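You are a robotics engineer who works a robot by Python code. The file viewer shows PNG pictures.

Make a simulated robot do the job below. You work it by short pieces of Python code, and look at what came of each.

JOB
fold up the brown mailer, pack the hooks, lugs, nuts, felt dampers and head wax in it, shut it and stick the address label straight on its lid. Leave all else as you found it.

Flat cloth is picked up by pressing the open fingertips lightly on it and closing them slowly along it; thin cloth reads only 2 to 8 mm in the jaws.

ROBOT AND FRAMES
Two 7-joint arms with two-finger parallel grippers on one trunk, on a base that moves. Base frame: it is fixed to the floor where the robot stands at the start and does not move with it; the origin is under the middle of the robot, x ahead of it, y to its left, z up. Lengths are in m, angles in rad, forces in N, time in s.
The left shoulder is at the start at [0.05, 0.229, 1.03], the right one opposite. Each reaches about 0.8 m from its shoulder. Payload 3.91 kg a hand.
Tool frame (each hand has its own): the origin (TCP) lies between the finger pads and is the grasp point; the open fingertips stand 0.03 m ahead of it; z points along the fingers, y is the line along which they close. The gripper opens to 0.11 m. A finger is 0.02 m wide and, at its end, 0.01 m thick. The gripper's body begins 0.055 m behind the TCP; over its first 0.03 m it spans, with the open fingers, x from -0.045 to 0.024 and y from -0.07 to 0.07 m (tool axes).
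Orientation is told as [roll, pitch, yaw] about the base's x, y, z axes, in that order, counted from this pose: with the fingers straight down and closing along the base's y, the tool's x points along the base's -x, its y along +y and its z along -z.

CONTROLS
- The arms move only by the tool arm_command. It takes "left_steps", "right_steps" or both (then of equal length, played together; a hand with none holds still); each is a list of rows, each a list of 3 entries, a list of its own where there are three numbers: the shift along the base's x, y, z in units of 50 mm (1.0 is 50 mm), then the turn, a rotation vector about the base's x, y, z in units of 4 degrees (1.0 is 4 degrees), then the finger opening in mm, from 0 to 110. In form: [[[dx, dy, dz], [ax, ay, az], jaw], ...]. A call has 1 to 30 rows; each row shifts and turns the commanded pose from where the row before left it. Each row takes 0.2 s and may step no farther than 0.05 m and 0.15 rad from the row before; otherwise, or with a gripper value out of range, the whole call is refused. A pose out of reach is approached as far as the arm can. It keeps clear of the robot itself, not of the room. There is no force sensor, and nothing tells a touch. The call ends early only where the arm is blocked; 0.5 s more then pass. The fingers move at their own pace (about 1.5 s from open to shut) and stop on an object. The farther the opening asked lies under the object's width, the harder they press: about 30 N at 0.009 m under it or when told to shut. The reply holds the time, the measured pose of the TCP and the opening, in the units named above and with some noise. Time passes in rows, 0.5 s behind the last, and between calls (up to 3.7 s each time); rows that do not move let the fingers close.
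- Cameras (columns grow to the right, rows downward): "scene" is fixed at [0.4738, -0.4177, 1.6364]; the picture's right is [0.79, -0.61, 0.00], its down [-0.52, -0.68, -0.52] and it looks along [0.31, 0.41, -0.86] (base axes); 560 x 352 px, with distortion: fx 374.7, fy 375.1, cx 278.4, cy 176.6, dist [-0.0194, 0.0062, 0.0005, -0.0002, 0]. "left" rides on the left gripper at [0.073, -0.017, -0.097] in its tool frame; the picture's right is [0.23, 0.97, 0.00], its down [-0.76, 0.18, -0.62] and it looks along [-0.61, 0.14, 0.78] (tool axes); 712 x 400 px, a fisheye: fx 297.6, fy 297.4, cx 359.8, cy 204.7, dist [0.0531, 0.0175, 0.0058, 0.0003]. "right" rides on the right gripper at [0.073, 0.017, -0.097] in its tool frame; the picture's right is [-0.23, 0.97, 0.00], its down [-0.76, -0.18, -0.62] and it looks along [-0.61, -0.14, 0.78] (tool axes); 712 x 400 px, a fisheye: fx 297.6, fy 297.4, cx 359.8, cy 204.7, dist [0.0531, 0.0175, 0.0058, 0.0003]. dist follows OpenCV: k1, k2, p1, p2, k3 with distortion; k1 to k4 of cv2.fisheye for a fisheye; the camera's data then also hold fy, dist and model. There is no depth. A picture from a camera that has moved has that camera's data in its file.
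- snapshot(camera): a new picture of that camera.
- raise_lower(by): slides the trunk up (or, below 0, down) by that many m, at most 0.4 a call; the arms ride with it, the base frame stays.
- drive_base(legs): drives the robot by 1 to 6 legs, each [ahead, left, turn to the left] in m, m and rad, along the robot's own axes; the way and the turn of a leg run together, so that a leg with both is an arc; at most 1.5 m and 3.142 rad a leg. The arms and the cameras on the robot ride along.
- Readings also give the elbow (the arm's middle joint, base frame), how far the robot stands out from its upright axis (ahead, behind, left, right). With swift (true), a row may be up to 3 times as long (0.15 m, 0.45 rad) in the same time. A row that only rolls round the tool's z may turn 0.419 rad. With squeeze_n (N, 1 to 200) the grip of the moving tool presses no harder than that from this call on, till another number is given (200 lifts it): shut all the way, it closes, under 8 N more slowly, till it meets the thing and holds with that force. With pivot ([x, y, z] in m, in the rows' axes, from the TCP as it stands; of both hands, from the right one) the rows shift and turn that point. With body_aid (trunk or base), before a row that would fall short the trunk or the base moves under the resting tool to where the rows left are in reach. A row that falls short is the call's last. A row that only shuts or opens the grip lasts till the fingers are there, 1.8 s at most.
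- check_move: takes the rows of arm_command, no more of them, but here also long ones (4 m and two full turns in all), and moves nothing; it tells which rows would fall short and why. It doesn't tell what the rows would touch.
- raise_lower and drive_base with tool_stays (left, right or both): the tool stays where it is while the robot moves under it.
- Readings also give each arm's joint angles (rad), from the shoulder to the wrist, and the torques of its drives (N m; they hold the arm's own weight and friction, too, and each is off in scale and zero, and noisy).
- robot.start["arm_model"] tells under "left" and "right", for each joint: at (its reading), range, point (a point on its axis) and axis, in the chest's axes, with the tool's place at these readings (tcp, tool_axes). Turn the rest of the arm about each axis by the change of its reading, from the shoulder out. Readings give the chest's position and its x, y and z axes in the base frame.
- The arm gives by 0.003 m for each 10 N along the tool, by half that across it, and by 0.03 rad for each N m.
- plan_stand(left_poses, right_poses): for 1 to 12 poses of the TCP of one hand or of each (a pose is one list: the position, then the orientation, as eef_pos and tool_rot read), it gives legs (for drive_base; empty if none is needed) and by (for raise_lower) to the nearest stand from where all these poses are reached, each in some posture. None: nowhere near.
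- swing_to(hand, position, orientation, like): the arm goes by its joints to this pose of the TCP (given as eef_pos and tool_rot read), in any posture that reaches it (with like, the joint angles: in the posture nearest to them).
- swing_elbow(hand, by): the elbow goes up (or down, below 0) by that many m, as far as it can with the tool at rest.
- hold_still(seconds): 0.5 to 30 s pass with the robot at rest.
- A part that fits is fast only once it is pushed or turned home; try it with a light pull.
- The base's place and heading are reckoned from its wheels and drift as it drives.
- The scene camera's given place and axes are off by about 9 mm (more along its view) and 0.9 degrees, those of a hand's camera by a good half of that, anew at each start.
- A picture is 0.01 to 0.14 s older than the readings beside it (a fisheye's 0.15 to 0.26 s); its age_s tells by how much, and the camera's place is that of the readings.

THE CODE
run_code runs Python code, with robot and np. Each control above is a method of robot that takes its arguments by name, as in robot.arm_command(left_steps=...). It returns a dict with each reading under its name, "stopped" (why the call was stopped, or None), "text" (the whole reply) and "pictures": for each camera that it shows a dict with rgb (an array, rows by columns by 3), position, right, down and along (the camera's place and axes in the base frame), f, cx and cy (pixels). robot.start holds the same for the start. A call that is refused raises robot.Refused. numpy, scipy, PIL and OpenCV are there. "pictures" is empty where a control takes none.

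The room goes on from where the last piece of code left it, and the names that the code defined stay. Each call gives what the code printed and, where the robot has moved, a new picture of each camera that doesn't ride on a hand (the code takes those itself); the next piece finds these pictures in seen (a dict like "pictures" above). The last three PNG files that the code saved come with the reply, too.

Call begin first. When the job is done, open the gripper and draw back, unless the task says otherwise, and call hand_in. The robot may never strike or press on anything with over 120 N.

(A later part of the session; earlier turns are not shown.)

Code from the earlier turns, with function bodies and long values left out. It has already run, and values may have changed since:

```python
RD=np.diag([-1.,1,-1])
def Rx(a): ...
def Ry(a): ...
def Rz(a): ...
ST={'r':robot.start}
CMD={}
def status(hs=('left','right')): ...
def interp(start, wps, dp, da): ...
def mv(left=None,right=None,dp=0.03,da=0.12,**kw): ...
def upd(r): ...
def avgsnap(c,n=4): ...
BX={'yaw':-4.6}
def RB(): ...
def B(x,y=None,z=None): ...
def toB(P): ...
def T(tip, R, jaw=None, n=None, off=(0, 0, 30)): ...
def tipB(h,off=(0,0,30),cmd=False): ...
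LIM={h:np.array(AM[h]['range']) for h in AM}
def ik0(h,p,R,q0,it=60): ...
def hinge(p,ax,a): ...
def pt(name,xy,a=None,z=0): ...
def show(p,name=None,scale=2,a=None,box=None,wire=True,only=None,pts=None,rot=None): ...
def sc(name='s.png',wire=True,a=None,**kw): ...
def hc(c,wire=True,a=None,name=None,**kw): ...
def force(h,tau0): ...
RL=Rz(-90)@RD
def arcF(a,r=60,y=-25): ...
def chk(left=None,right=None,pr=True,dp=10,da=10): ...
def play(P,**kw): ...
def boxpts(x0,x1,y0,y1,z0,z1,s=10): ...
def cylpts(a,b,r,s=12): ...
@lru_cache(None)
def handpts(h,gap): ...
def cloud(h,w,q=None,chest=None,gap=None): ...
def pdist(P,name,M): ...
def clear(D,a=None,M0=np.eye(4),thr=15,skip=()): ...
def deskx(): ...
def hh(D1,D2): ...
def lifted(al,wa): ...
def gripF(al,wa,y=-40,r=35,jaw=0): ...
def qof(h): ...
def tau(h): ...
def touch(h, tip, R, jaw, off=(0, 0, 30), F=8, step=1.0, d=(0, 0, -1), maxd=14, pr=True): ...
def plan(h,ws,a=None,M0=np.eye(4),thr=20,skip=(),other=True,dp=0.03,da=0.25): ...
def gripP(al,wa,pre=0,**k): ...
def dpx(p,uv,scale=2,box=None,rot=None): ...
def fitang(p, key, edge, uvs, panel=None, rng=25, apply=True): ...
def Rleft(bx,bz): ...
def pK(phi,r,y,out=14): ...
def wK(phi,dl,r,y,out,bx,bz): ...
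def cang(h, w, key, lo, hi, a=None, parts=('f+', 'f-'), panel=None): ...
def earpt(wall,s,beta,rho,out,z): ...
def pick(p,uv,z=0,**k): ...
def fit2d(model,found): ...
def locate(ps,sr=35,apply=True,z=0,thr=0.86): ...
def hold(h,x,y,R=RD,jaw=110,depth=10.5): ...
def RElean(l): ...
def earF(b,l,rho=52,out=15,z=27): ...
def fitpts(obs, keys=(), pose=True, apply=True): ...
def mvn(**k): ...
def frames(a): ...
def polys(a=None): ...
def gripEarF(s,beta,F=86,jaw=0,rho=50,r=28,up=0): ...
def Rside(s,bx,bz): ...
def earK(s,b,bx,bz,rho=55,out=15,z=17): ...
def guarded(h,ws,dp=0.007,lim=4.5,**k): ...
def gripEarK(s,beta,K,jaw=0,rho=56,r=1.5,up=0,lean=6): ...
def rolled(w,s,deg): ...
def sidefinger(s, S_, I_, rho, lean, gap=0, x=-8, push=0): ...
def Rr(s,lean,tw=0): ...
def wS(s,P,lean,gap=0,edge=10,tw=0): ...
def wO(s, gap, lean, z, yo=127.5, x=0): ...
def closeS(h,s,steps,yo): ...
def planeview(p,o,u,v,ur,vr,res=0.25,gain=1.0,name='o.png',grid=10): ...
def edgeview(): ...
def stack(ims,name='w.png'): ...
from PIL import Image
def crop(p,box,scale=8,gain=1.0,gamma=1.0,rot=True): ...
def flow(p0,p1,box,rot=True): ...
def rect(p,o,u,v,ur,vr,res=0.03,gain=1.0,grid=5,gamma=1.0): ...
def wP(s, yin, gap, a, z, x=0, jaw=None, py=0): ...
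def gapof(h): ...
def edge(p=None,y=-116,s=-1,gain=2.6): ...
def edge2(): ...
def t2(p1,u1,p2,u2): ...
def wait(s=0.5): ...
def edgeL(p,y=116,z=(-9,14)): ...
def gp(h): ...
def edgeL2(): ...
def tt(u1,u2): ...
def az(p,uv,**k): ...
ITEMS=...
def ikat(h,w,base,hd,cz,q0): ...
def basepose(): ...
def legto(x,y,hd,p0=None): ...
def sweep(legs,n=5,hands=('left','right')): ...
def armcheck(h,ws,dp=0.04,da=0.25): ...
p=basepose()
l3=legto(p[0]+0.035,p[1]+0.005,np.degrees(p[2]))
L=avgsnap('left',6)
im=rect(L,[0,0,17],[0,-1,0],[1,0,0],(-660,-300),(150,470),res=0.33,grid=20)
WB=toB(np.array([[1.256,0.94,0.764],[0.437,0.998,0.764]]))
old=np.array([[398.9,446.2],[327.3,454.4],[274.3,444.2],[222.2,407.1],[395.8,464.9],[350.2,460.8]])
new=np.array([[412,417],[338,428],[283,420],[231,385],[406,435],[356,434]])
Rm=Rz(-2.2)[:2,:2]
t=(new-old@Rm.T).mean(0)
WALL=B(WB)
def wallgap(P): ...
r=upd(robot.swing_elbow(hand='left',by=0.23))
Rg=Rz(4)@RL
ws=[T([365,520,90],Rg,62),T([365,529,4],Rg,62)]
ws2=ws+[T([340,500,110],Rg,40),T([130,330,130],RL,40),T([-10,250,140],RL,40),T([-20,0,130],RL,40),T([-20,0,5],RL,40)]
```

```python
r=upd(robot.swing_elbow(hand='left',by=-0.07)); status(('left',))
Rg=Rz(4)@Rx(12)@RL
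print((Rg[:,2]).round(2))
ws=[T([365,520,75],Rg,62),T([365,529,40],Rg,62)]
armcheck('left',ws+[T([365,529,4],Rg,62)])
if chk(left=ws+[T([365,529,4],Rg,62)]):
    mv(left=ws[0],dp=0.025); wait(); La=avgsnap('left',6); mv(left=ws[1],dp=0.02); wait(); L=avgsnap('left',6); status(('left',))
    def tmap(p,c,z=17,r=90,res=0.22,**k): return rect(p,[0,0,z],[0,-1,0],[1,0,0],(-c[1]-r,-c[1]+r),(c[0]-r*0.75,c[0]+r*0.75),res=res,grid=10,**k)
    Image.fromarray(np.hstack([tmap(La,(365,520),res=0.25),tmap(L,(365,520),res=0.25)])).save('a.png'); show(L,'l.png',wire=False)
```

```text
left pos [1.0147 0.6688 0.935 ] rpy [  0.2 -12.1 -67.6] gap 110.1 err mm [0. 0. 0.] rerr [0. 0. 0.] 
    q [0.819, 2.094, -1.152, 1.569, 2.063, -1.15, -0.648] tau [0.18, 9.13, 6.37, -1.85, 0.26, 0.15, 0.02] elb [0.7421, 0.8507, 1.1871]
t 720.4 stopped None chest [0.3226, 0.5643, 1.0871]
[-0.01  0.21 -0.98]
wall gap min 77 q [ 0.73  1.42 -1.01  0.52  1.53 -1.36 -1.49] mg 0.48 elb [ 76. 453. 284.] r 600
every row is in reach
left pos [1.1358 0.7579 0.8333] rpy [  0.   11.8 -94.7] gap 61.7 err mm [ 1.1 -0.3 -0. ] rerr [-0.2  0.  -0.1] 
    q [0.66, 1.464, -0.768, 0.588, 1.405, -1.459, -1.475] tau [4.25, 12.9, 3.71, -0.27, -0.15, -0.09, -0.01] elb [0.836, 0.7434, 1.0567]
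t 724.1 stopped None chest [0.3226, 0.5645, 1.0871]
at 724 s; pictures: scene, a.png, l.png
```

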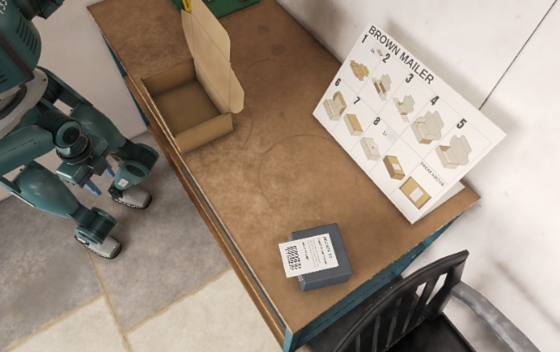

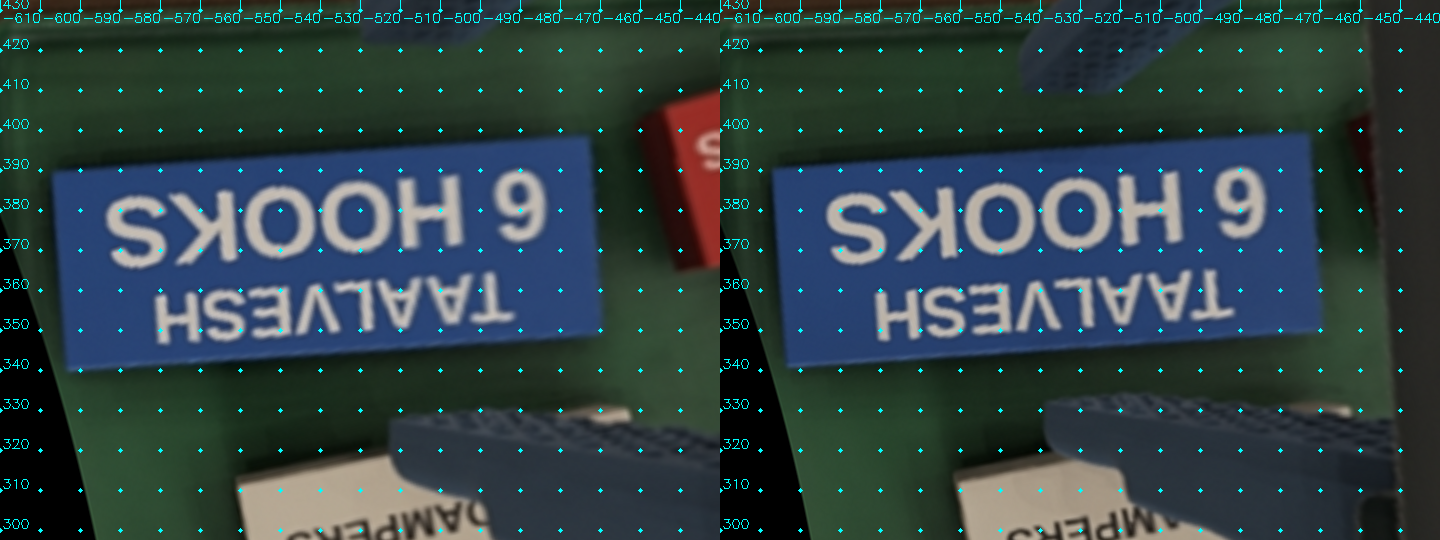

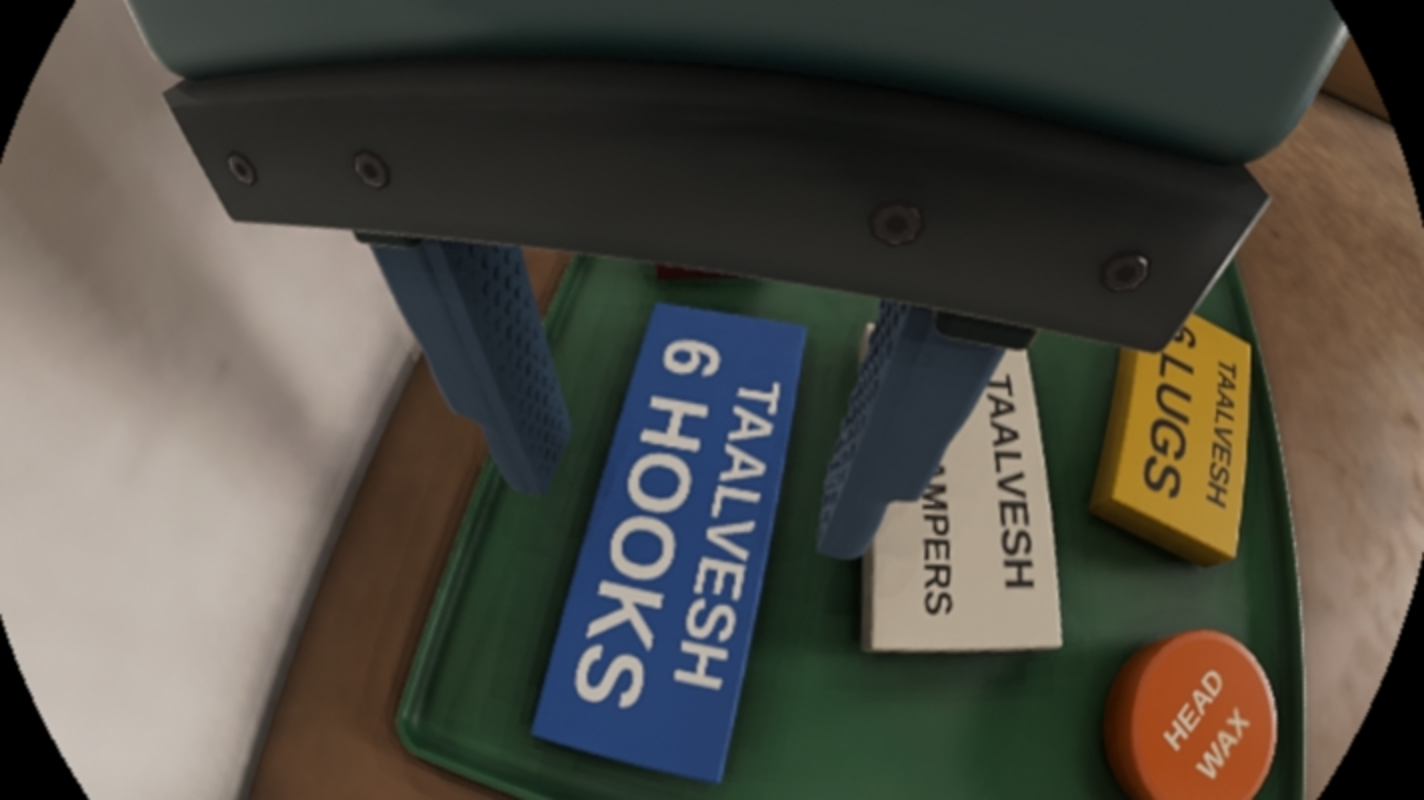

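```python
c=[369.7,528.5]
mv(left=T(c+[25],Rg,64),dp=0.012); t0=tau('left')
ok=guarded('left',[T(c+[12],Rg,64),T(c+[5],Rg,64)],dp=0.007,lim=3.5); wait(); print(tipB('left'),force('left',t0))
if ok:
    mv(left=T(c+[5],Rg,30),squeeze_n=20); wait(0.6); print(gp('left'))
    mv(left=[T(c+[25],Rg,30),T([350,510,75],Rg,30)],dp=0.012); wait(); print(gp('left'),force('left',t0))
    L=hc('left',wire=False)
```

```text
lag 2.7; lag 1.5; 
[371.0564 528.7686   4.7343] [ 0.1699 -0.3821  0.525 ]
49.5
49.5 [1.9265 1.0838 2.7575]
at 731 s; pictures: scene, left.png
```

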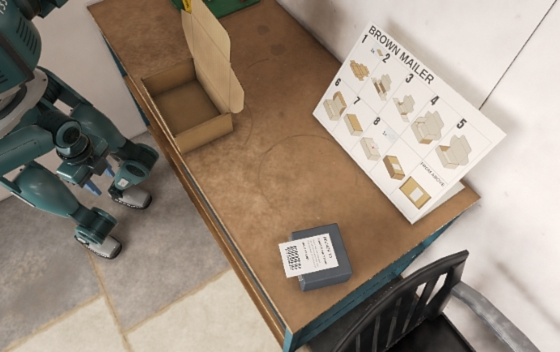

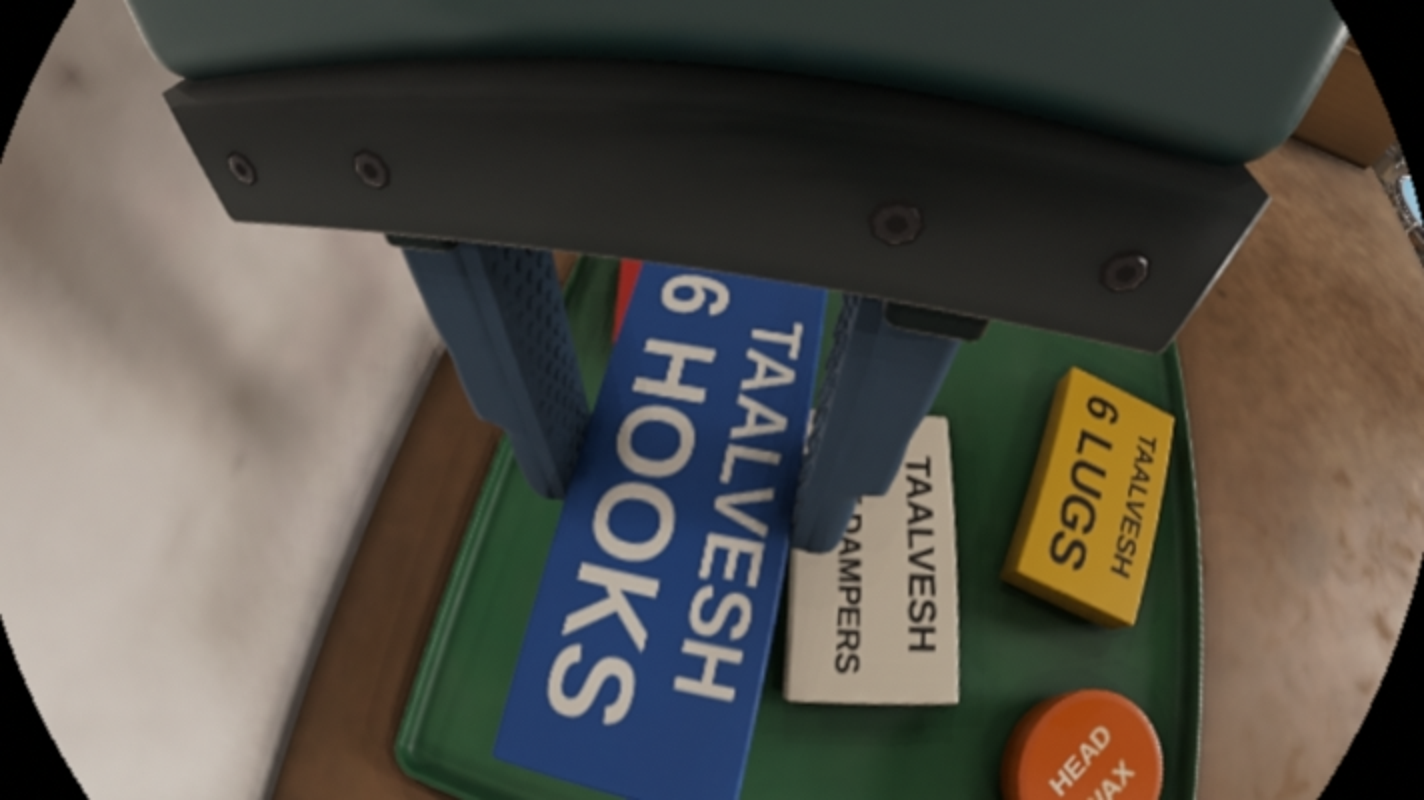

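```python
Rp=Rx(12)@RL
ws=[T([250,440,120],Rg,30),T([125,380,125],Rp,30)]
def mvE(ws,dp=0.03,da=0.12,lim=0.085,**k):
    # move the left hand in short pieces, watching the elbow's gap to the wall
    if isinstance(ws,tuple): ws=[ws]
    P=interp(CMD['left'],ws,dp,da); g=[]
    for i in range(0,len(P),3):
        play({'left':P[i:i+3]},**k); e=wallgap(np.array(ST['r']['left_elbow']))[0]; g.append(int(e*1e3))
        if e<lim: print('elbow near wall',g); raise RuntimeError('elbow')
    print('elbow gaps',g)
armcheck('left',ws)
if chk(left=ws): mvE(ws)
status(('left',))
def legbox(dx,dy):
    p=basepose(); d=RB()[:2,:2]@np.array([dx,dy])/1e3; return legto(p[0]+d[0],p[1]+d[1],np.degrees(p[2]))
lg=legbox(-125,-90); sweep([lg],3)
```

```text
wall gap min 80 q [ 0.78  2.18 -1.06  2.16  1.71 -1.37 -0.57] mg 0.35 elb [-50. 555. 446.] r 323
every row is in reach
elbow gaps [153, 139, 125, 122]
left pos [0.875  0.6462 0.9186] rpy [ -0.1  11.7 -98.4] gap 49.5 err mm [ 0.2 -0.4  0.3] rerr [-0.2  0.1  0.2] 
    q [0.651, 2.218, -1.002, 2.155, 1.772, -1.288, -0.586] tau [1.36, 8.27, 5.51, -1.46, 0.04, -0.39, 0.06] elb [0.7276, 0.8417, 1.2297]
t 735.0 stopped None chest [0.3227, 0.5645, 1.0867]
[ 0.277  0.544 -1.07 ] [('l', {}, 119), ('r', {}, 722)]
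[ 0.231  0.52  -1.07 ] [('l', {}, 147), ('r', {}, 750)]
[ 0.186  0.497 -1.07 ] [('l', {}, 175), ('r', {}, 779)]
at 735 s; pictures: scene
```

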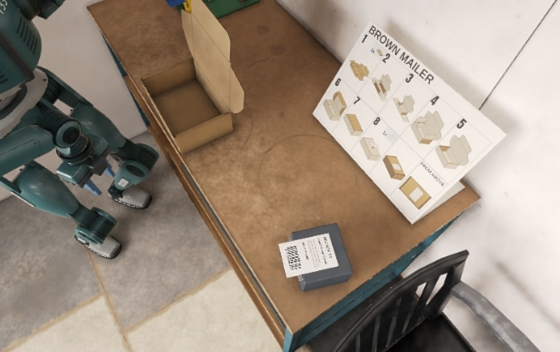

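```python
r=upd(robot.drive_base(legs=[lg])); print(r['stopped'],r['robot x, y, heading'])
ws=[T([-15,200,125],Rp,30),T([-20,0,120],Rp,30)]
if plan('left',ws+[T([-20,0,5],Rp,30)],thr=10):
    mvE(ws); wait(); L=hc('left'); R=hc('right'); status(('left',))
```

```text
None [0.1857, 0.4945, -1.068]
13 [-20.  -0.   5.] ik 0.000 mg 0.11 {'f+:floor': 4, 'f+:desk': 5, 'f-:floor': 4, 'f-:desk': 5, 'body:F': 3} 
every row is in reach
elbow gaps [239, 311, 392, 422]
left pos [0.6744 0.2912 0.9121] rpy [ -0.2  11.9 -98.4] gap 49.5 err mm [-0.5 -1.2 -1.2] rerr [-0.1  0.2  0.2] 
    q [1.162, 1.04, -1.014, 1.841, 1.445, -2.019, 0.084] tau [10.67, 2.97, 6.44, 1.1, 0.08, -0.34, 0.04] elb [0.7129, 0.5437, 1.0268]
t 741.4 stopped None chest [0.1847, 0.4924, 1.0873]
at 741 s; pictures: scene, left.png, right.png
```

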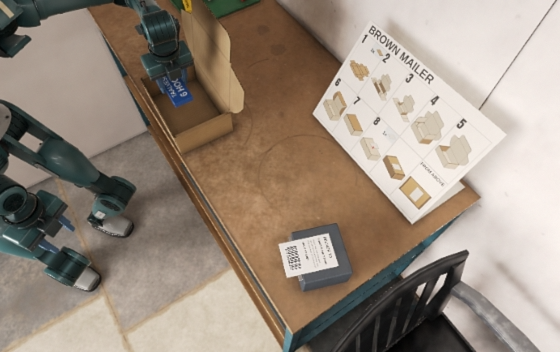

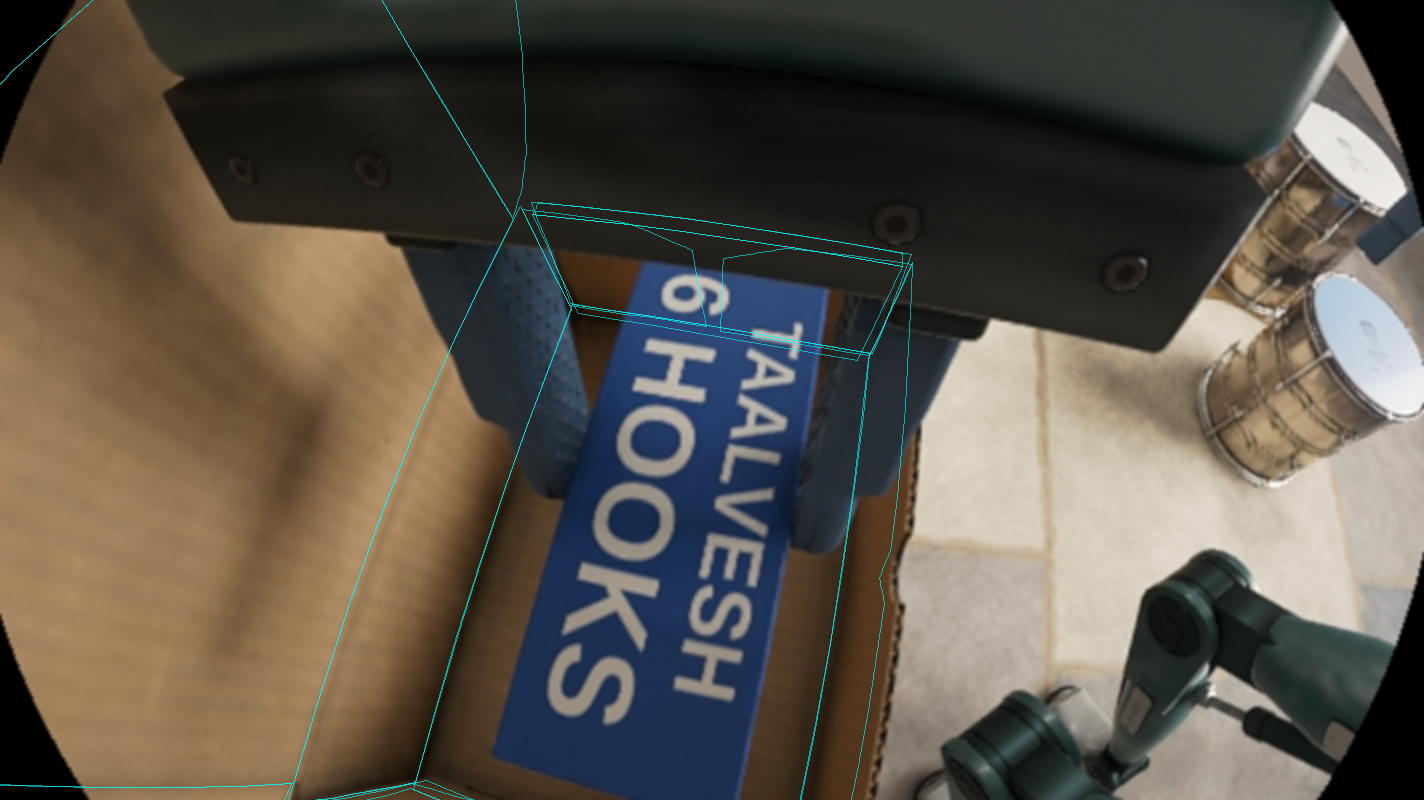

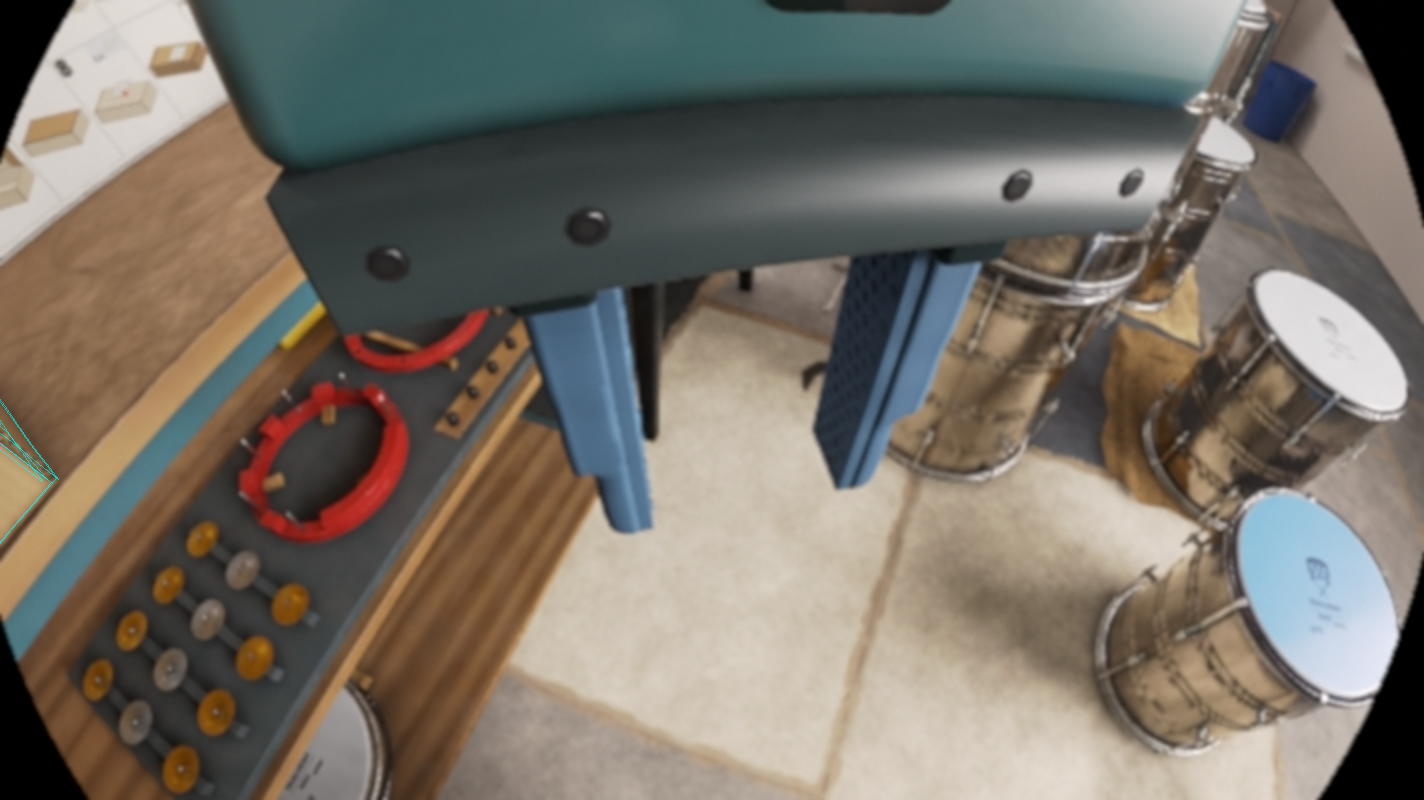

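```python
BX['o']=B(-3,0,0)
r=upd(robot.swing_elbow(hand='left',by=0.07)); status(('left',))
c=[-18,0]
mv(left=T(c+[20],Rp,30),dp=0.02); wait(); t0=tau('left')
for z in [9,6,4.5,3]:
    mv(left=T(c+[z],Rp,30),dp=0.005); f=force('left',t0); print(z,tipB('left').round(1),f.round(1))
    if f[2]<-3.5: break
mv(left=T(c+[z],Rp,62)); wait(0.5)
mv(left=T(c+[110],Rp,62),dp=0.02); wait(); L=hc('left'); S=sc()
```

```text
left pos [0.6745 0.2915 0.9124] rpy [ -0.2  11.9 -98.4] gap 49.5 err mm [0. 0. 0.] rerr [0. 0. 0.] 
    q [1.662, 1.1, -1.639, 1.841, 1.635, -1.777, 0.093] tau [10.85, -1.58, 6.95, -0.23, -0.03, -0.27, 0.03] elb [0.721, 0.5496, 1.096]
t 742.8 stopped None chest [0.1848, 0.494, 1.0847]
9 [-18.5   1.7   9.6] [-0.4 -1.2 -0.4]
6 [-17.7   1.5   6.6] [-0.4 -0.5  0.1]
4.5 [-17.2  -0.4   3.9] [-0.3 -0.3 -0.1]
3 [-18.9   0.    5.1] [ 0.  -0.7 -3.9]
at 752 s; pictures: scene, left.png, s.png
```

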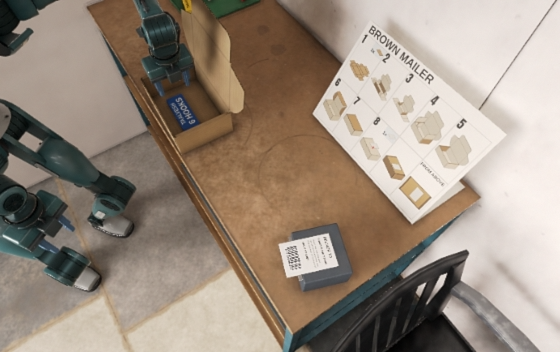

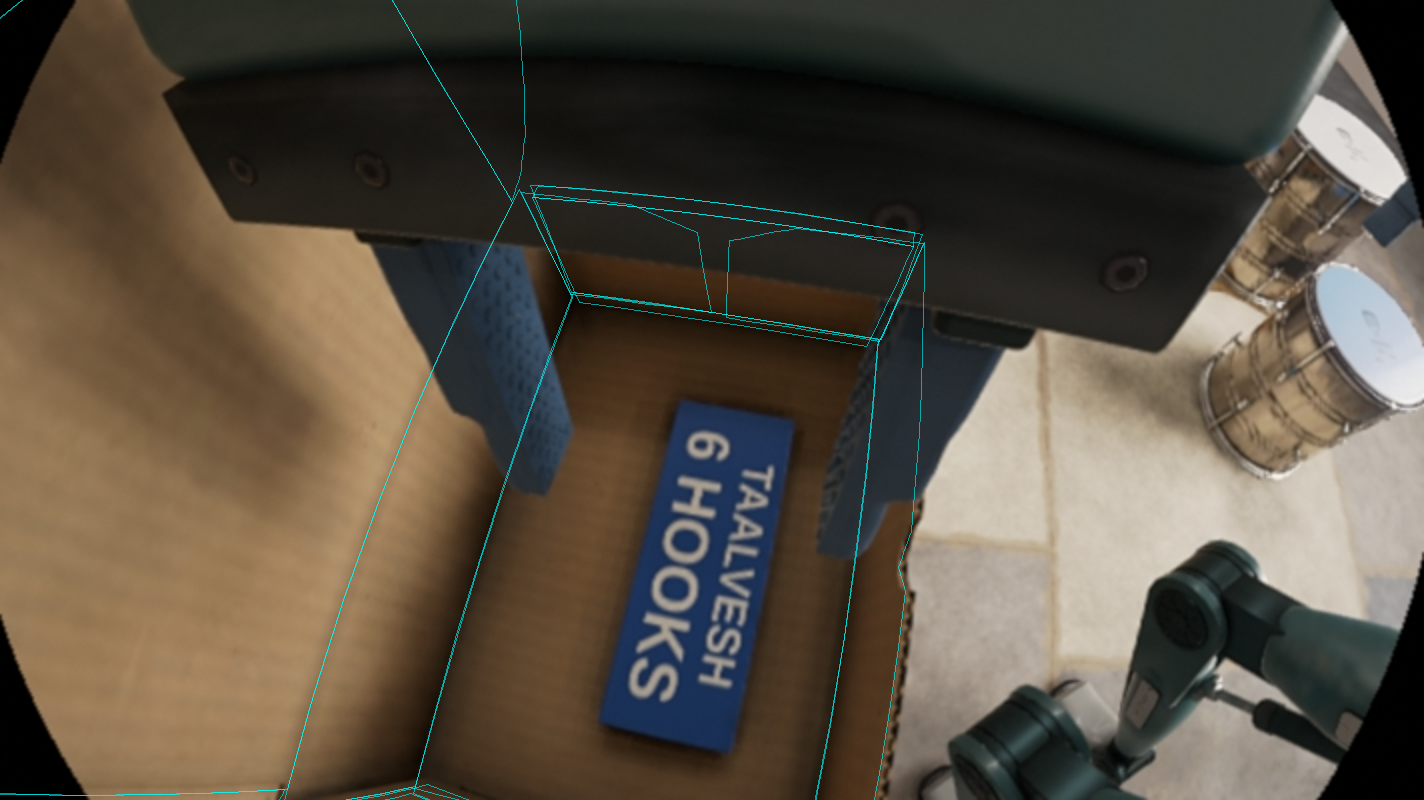

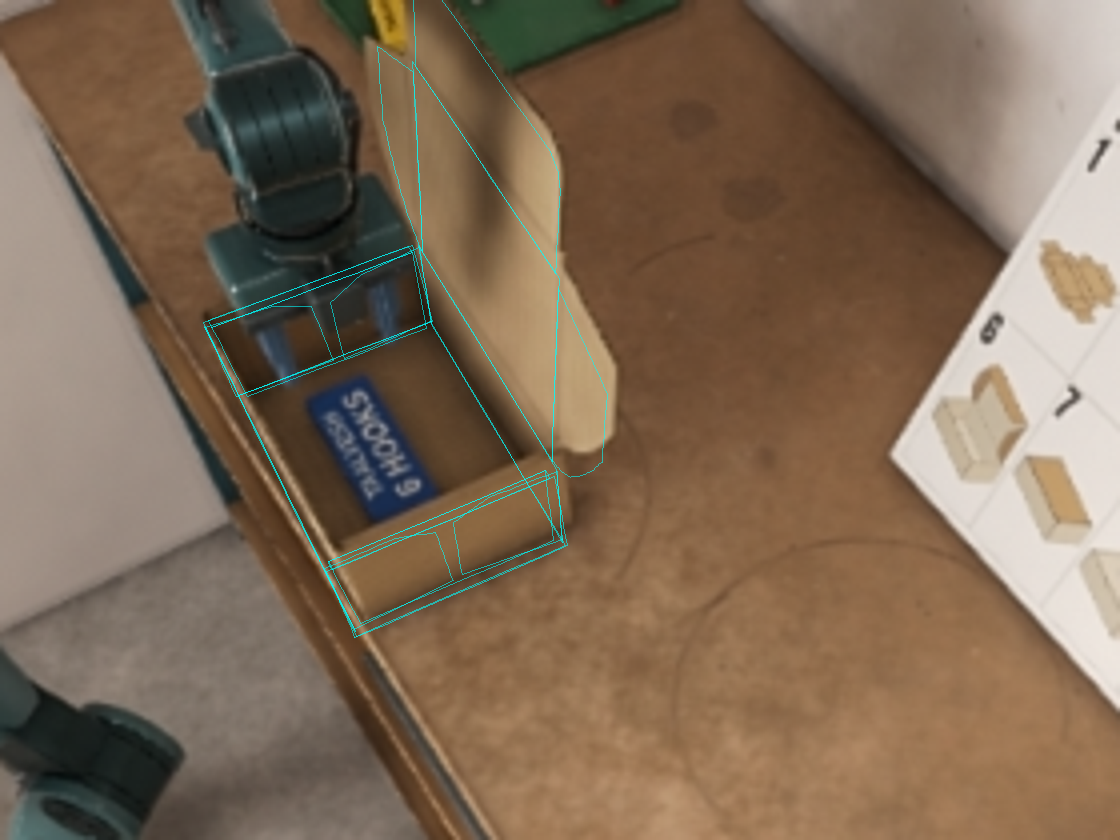

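```python
Rl=Rz(-12)@Ry(-10)@RD
ws=[T([-15,200,130],Rz(-60)@RD,110),T([20,320,130],Rz(-25)@Ry(-5)@RD,110),T([205,455,60],Rl,110)]
armcheck('left',ws+[T([207,456,5],Rl,110)])
if plan('left',ws+[T([207,456,5],Rl,110)],thr=15):
    mvE(ws); wait(); L=avgsnap('left',6); status(('left',))
    Image.fromarray(tmap(L,(207,470),r=130,res=0.22)).save('a.png')
```

```text
wall gap min 112 q [ 1.24  1.8  -1.83  0.98  2.03 -0.97 -0.23] mg 0.73 elb [-106.  445.  340.] r 557
21 [207. 456.   5.] ik 0.000 mg 0.73 {'f+:desk': 6, 'f-:desk': 6} 
every row is in reach
elbow gaps [307, 216, 170, 151, 151, 166, 198]
left pos [0.9578 0.7181 0.8552] rpy [  0.4 -10.1 -20.9] gap 110.1 err mm [-0.3  0.8  1.7] rerr [ 0.3 -0.3 -0.2] 
    q [1.672, 1.909, -1.744, 1.068, 1.595, -1.312, -0.136] tau [-0.8, -1.58, 5.8, 0.37, 0.06, 0.15, 0.03] elb [0.6293, 0.7775, 1.0683]
t 759.7 stopped None chest [0.1848, 0.4919, 1.0784]
at 760 s; pictures: scene, a.png
```

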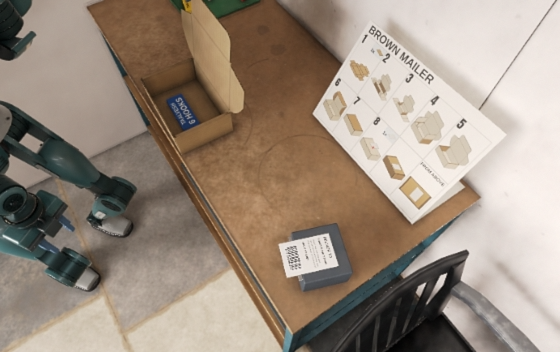

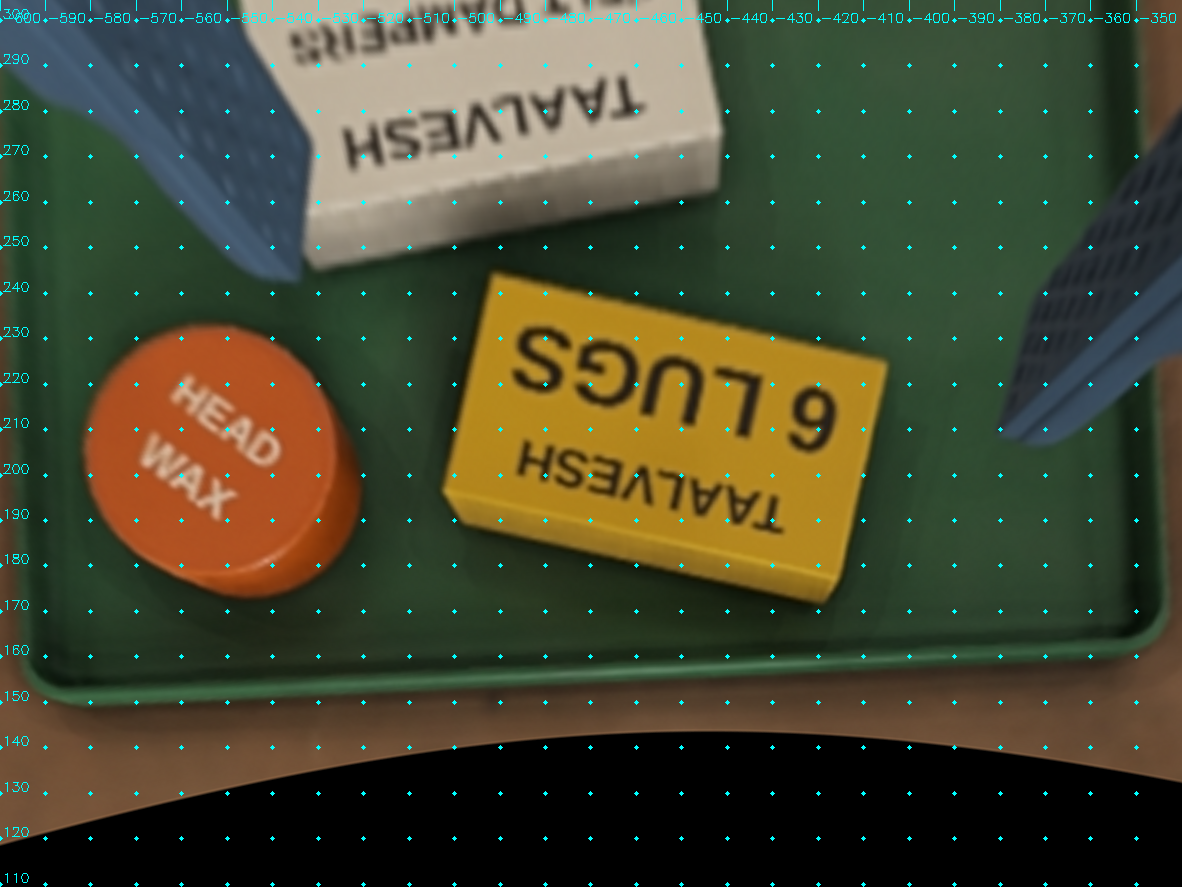

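```python
def grab(c,R_,op,w,z=4.5,sq=20):
    mv(left=T(c+[26],R_,op),dp=0.012); wait(); t0=tau('left')
    ok=guarded('left',[T(c+[13],R_,op),T(c+[z],R_,op)],dp=0.007,lim=4); wait(); f=force('left',t0); print(tipB('left').round(1),f.round(1))
    if not ok or f[2]<-4: raise RuntimeError('blocked')
    mv(left=T(c+[z],R_,max(0,w-18)),squeeze_n=sq); wait(0.6); print('gap',gp('left'))
    mv(left=[T(c+[25],R_),T([c[0]-8,c[1]-5,70],R_)],dp=0.012); wait(); print('gap',gp('left'))
    if abs(gp('left')-w)>5: raise RuntimeError('bad grip')
Rl=Rz(-12.5)@Ry(-10)@RD
grab([211,453.7],Rl,104,89)
L=hc('left',wire=False,name='l0.png')
Rp=Ry(-10)@RD
ws=[T([100,380,125],Rp),T([15,280,125],Rp),T([10,150,125],Rp),T([25,-42,115],Rp)]
if plan('left',ws+[T([40,-42,60],Rp),T([43,-42,5],Rp,100)],thr=12):
    mvE(ws); wait(); L=hc('left'); status(('left',))
```

```text
lag 1.8; lag 1.7; 
[211.3 455.4   5. ] [ 2.2  1.1 -1.8]
gap 89.4
gap 89.4
24 [ 42. -42.  33.] ik 0.000 mg 0.20 {'f-:KR': 10, 'f-:TR': 9, 'f-:IR': 9} 
25 [ 43. -42.   5.] ik 0.000 mg 0.13 {'f+:floor': 4, 'f+:desk': 6, 'f-:floor': 4, 'f-:KR': 10, 'f-:TR': 9, 'f-:IR': 9, 'f-:desk': 6, 'body:KR': 6, 'body:SR': 10, 'body:TR': 3, 'body:IR': 3} 
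every row is in reach
elbow gaps [165, 150, 147, 170, 223, 299, 381, 410]
left pos [0.7048 0.2536 0.9097] rpy [  0.3 -10.   -8.8] gap 89.4 err mm [-1.2  2.1  1.2] rerr [ 0.3 -0.1 -0.2] 
    q [1.449, 1.112, -1.396, 1.847, 1.361, -1.662, 1.628] tau [11.28, 1.0, 6.93, 0.3, -0.12, -0.08, 0.03] elb [0.7194, 0.5536, 1.0718]
t 776.1 stopped None chest [0.1849, 0.4921, 1.0892]
at 776 s; pictures: scene, l0.png, left.png
```

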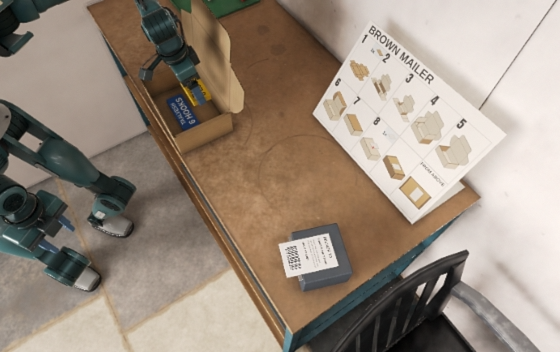

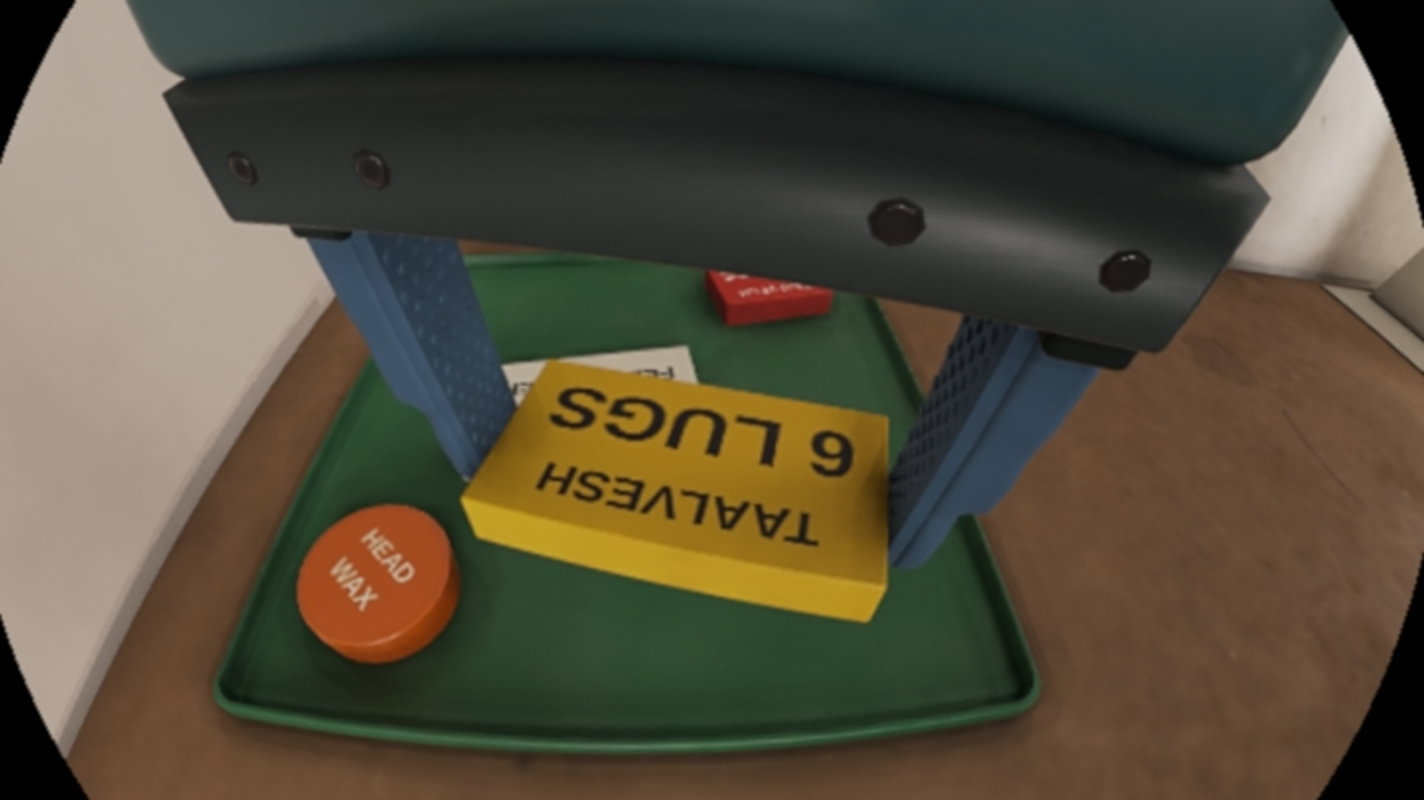

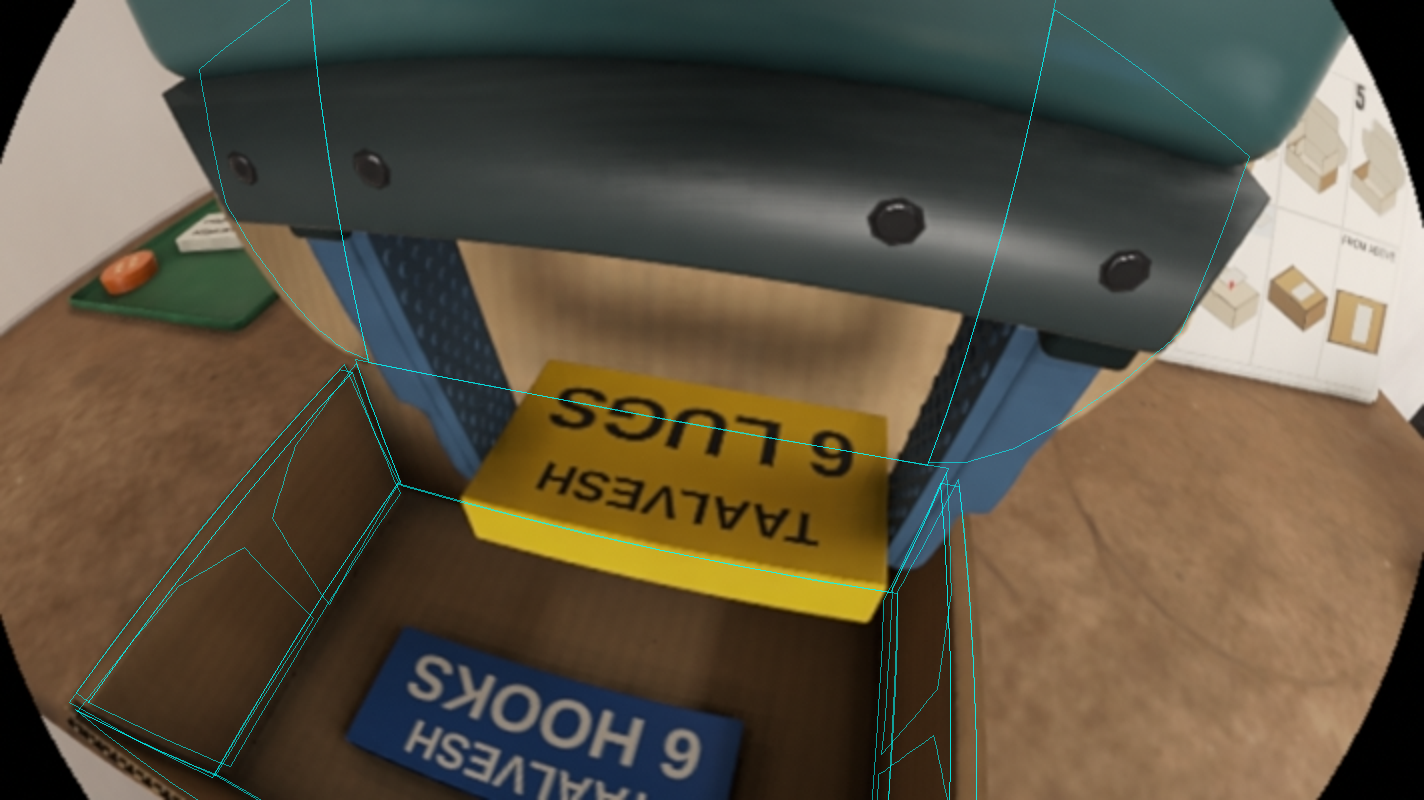

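```python
def put(c,R_,op,z0=0,up=110,back=0):
    mv(left=T(c+[z0+20],R_),dp=0.02); wait(); t0=tau('left')
    for z in [9,6,4.5,3,1.5,0]:
        mv(left=T(c+[z0+z],R_),dp=0.005); f=force('left',t0); print(z,tipB('left').round(1),f.round(1))
        if f[2]<-3: break
    mv(left=T(c+[z0+z+0.7],R_,op)); wait(0.5)
    mv(left=[T(c+[z0+30],R_,op),T([c[0]-back,c[1],up],R_,op)],dp=0.02); wait()
mv(left=T([39,-38,60],Rp),dp=0.02)
put([39,-38],Rp,99,back=25)
L=hc('left'); Image.fromarray(rect(L,[0,0,17],[0,-1,0],[1,0,0],(-140,140),(-90,100),res=0.22,gain=1.6,grid=10)).save('a.png')
```

```text
9 [ 37.4 -37.1  10.3] [-0.2  0.6 -0.2]
6 [ 38.3 -36.3   7.7] [ 0.5 -1.8 -3.1]
at 784 s; pictures: scene, left.png, a.png
```

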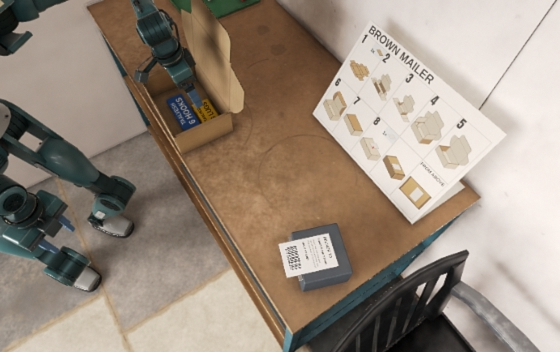

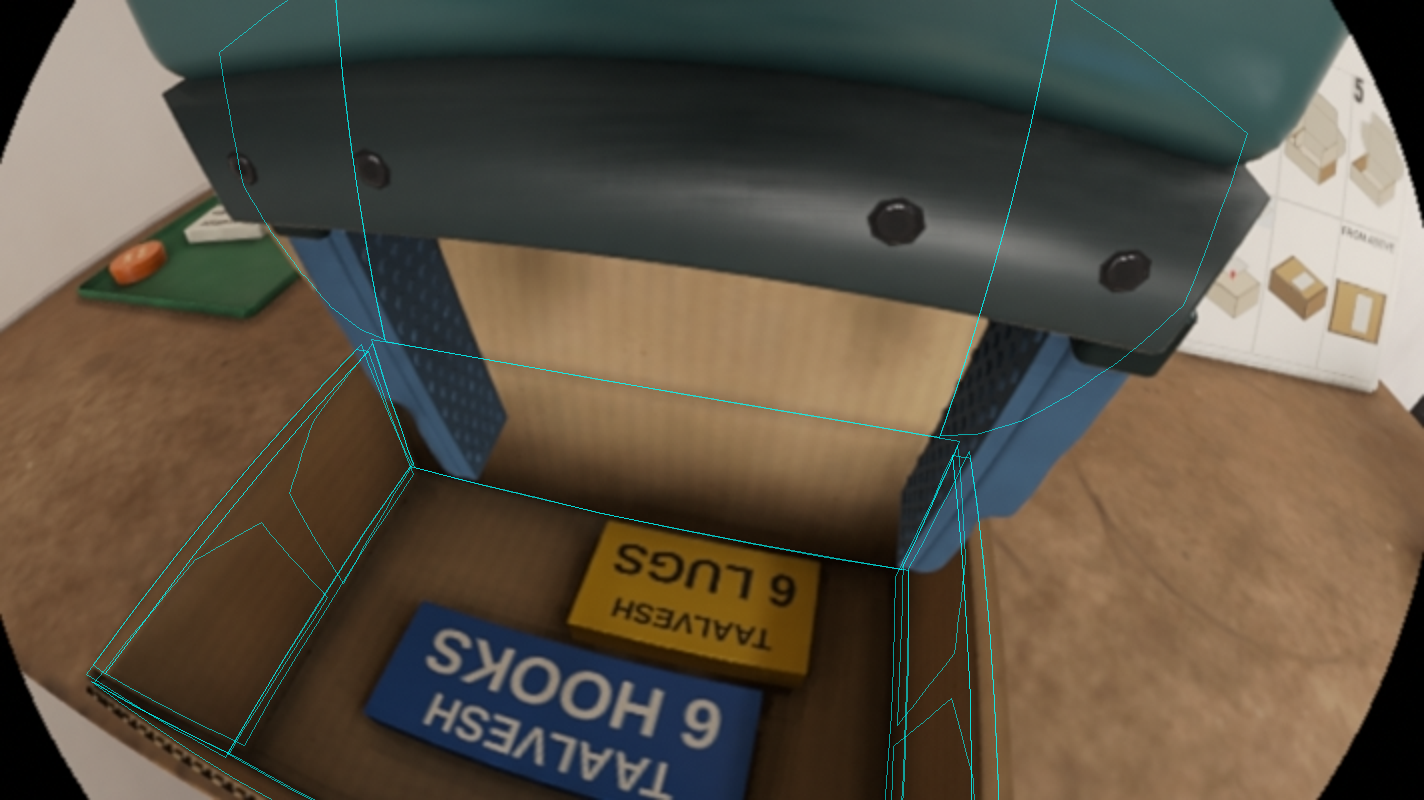

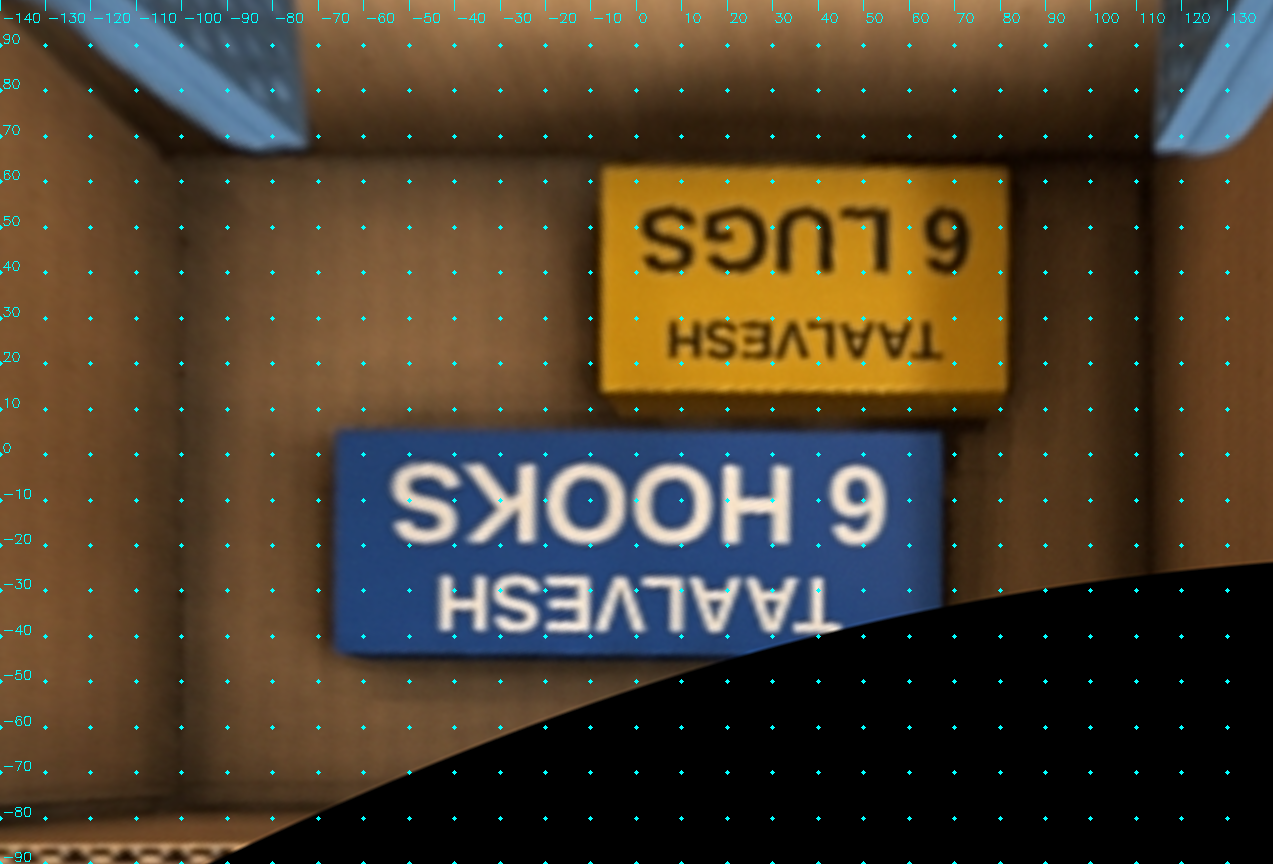

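```python
ws=[T([0,100,130],Rp,80),T([-5,290,130],Rp,80)]
if plan('left',ws,thr=20): mvE(ws)
lg=legbox(122,40); sweep([lg],3,hands=('left',))
```

```text
every row is in reach
elbow gaps [322, 240, 177, 142]
[ 0.228  0.501 -1.07 ] [('l', {}, 99)]
[ 0.27   0.509 -1.07 ] [('l', {}, 88)]
[ 0.312  0.516 -1.07 ] [('l', {}, 76)]
at 788 s; pictures: scene
```

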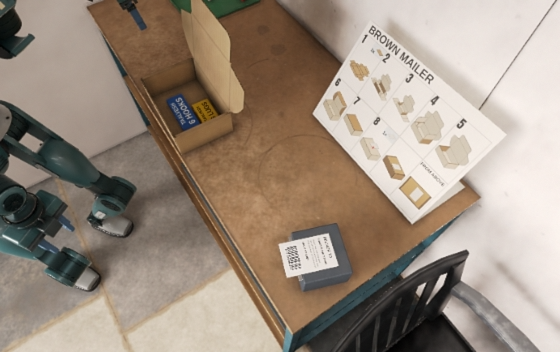

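```python
r=upd(robot.drive_base(legs=[lg])); print(r['stopped'],r['robot x, y, heading'],wallgap(np.array(r['left_elbow'])))
Rn=Rz(14)@Ry(-10)@RD
ws=[T([250,370,120],Rz(8)@Ry(-10)@RD,80),T([380,412,55],Rn,80)]
armcheck('left',ws+[T([385,414,5],Rn,80)])
if plan('left',ws+[T([385,414,5],Rn,80)],thr=15):
    mvE(ws); wait(); L=avgsnap('left',6); status(('left',))
    Image.fromarray(tmap(L,(370,430),r=130,res=0.22)).save('a.png')
```

```text
None [0.315, 0.5146, -1.065] [0.1078]
wall gap min 84 q [ 0.78  1.55 -1.19  0.83  1.77 -1.1   0.42] mg 0.80 elb [ 61. 429. 307.] r 574
12 [385. 414.   5.] ik 0.000 mg 0.80 {'f+:desk': 6, 'f-:desk': 6} 
every row is in reach
elbow gaps [125, 151, 189, 225]
left pos [1.1243 0.6457 0.8499] rpy [ 0.3 -9.8  5.2] gap 80.5 err mm [-0.2 -0.8  1.4] rerr [ 0.3  0.2 -0.2] 
    q [1.375, 1.632, -1.595, 0.942, 1.627, -1.248, 0.478] tau [3.83, 3.2, 5.26, -0.43, -0.02, 0.11, 0.01] elb [0.8083, 0.7297, 1.0847]
t 795.5 stopped None chest [0.3107, 0.5131, 1.0867]
at 795 s; pictures: scene, a.png
```

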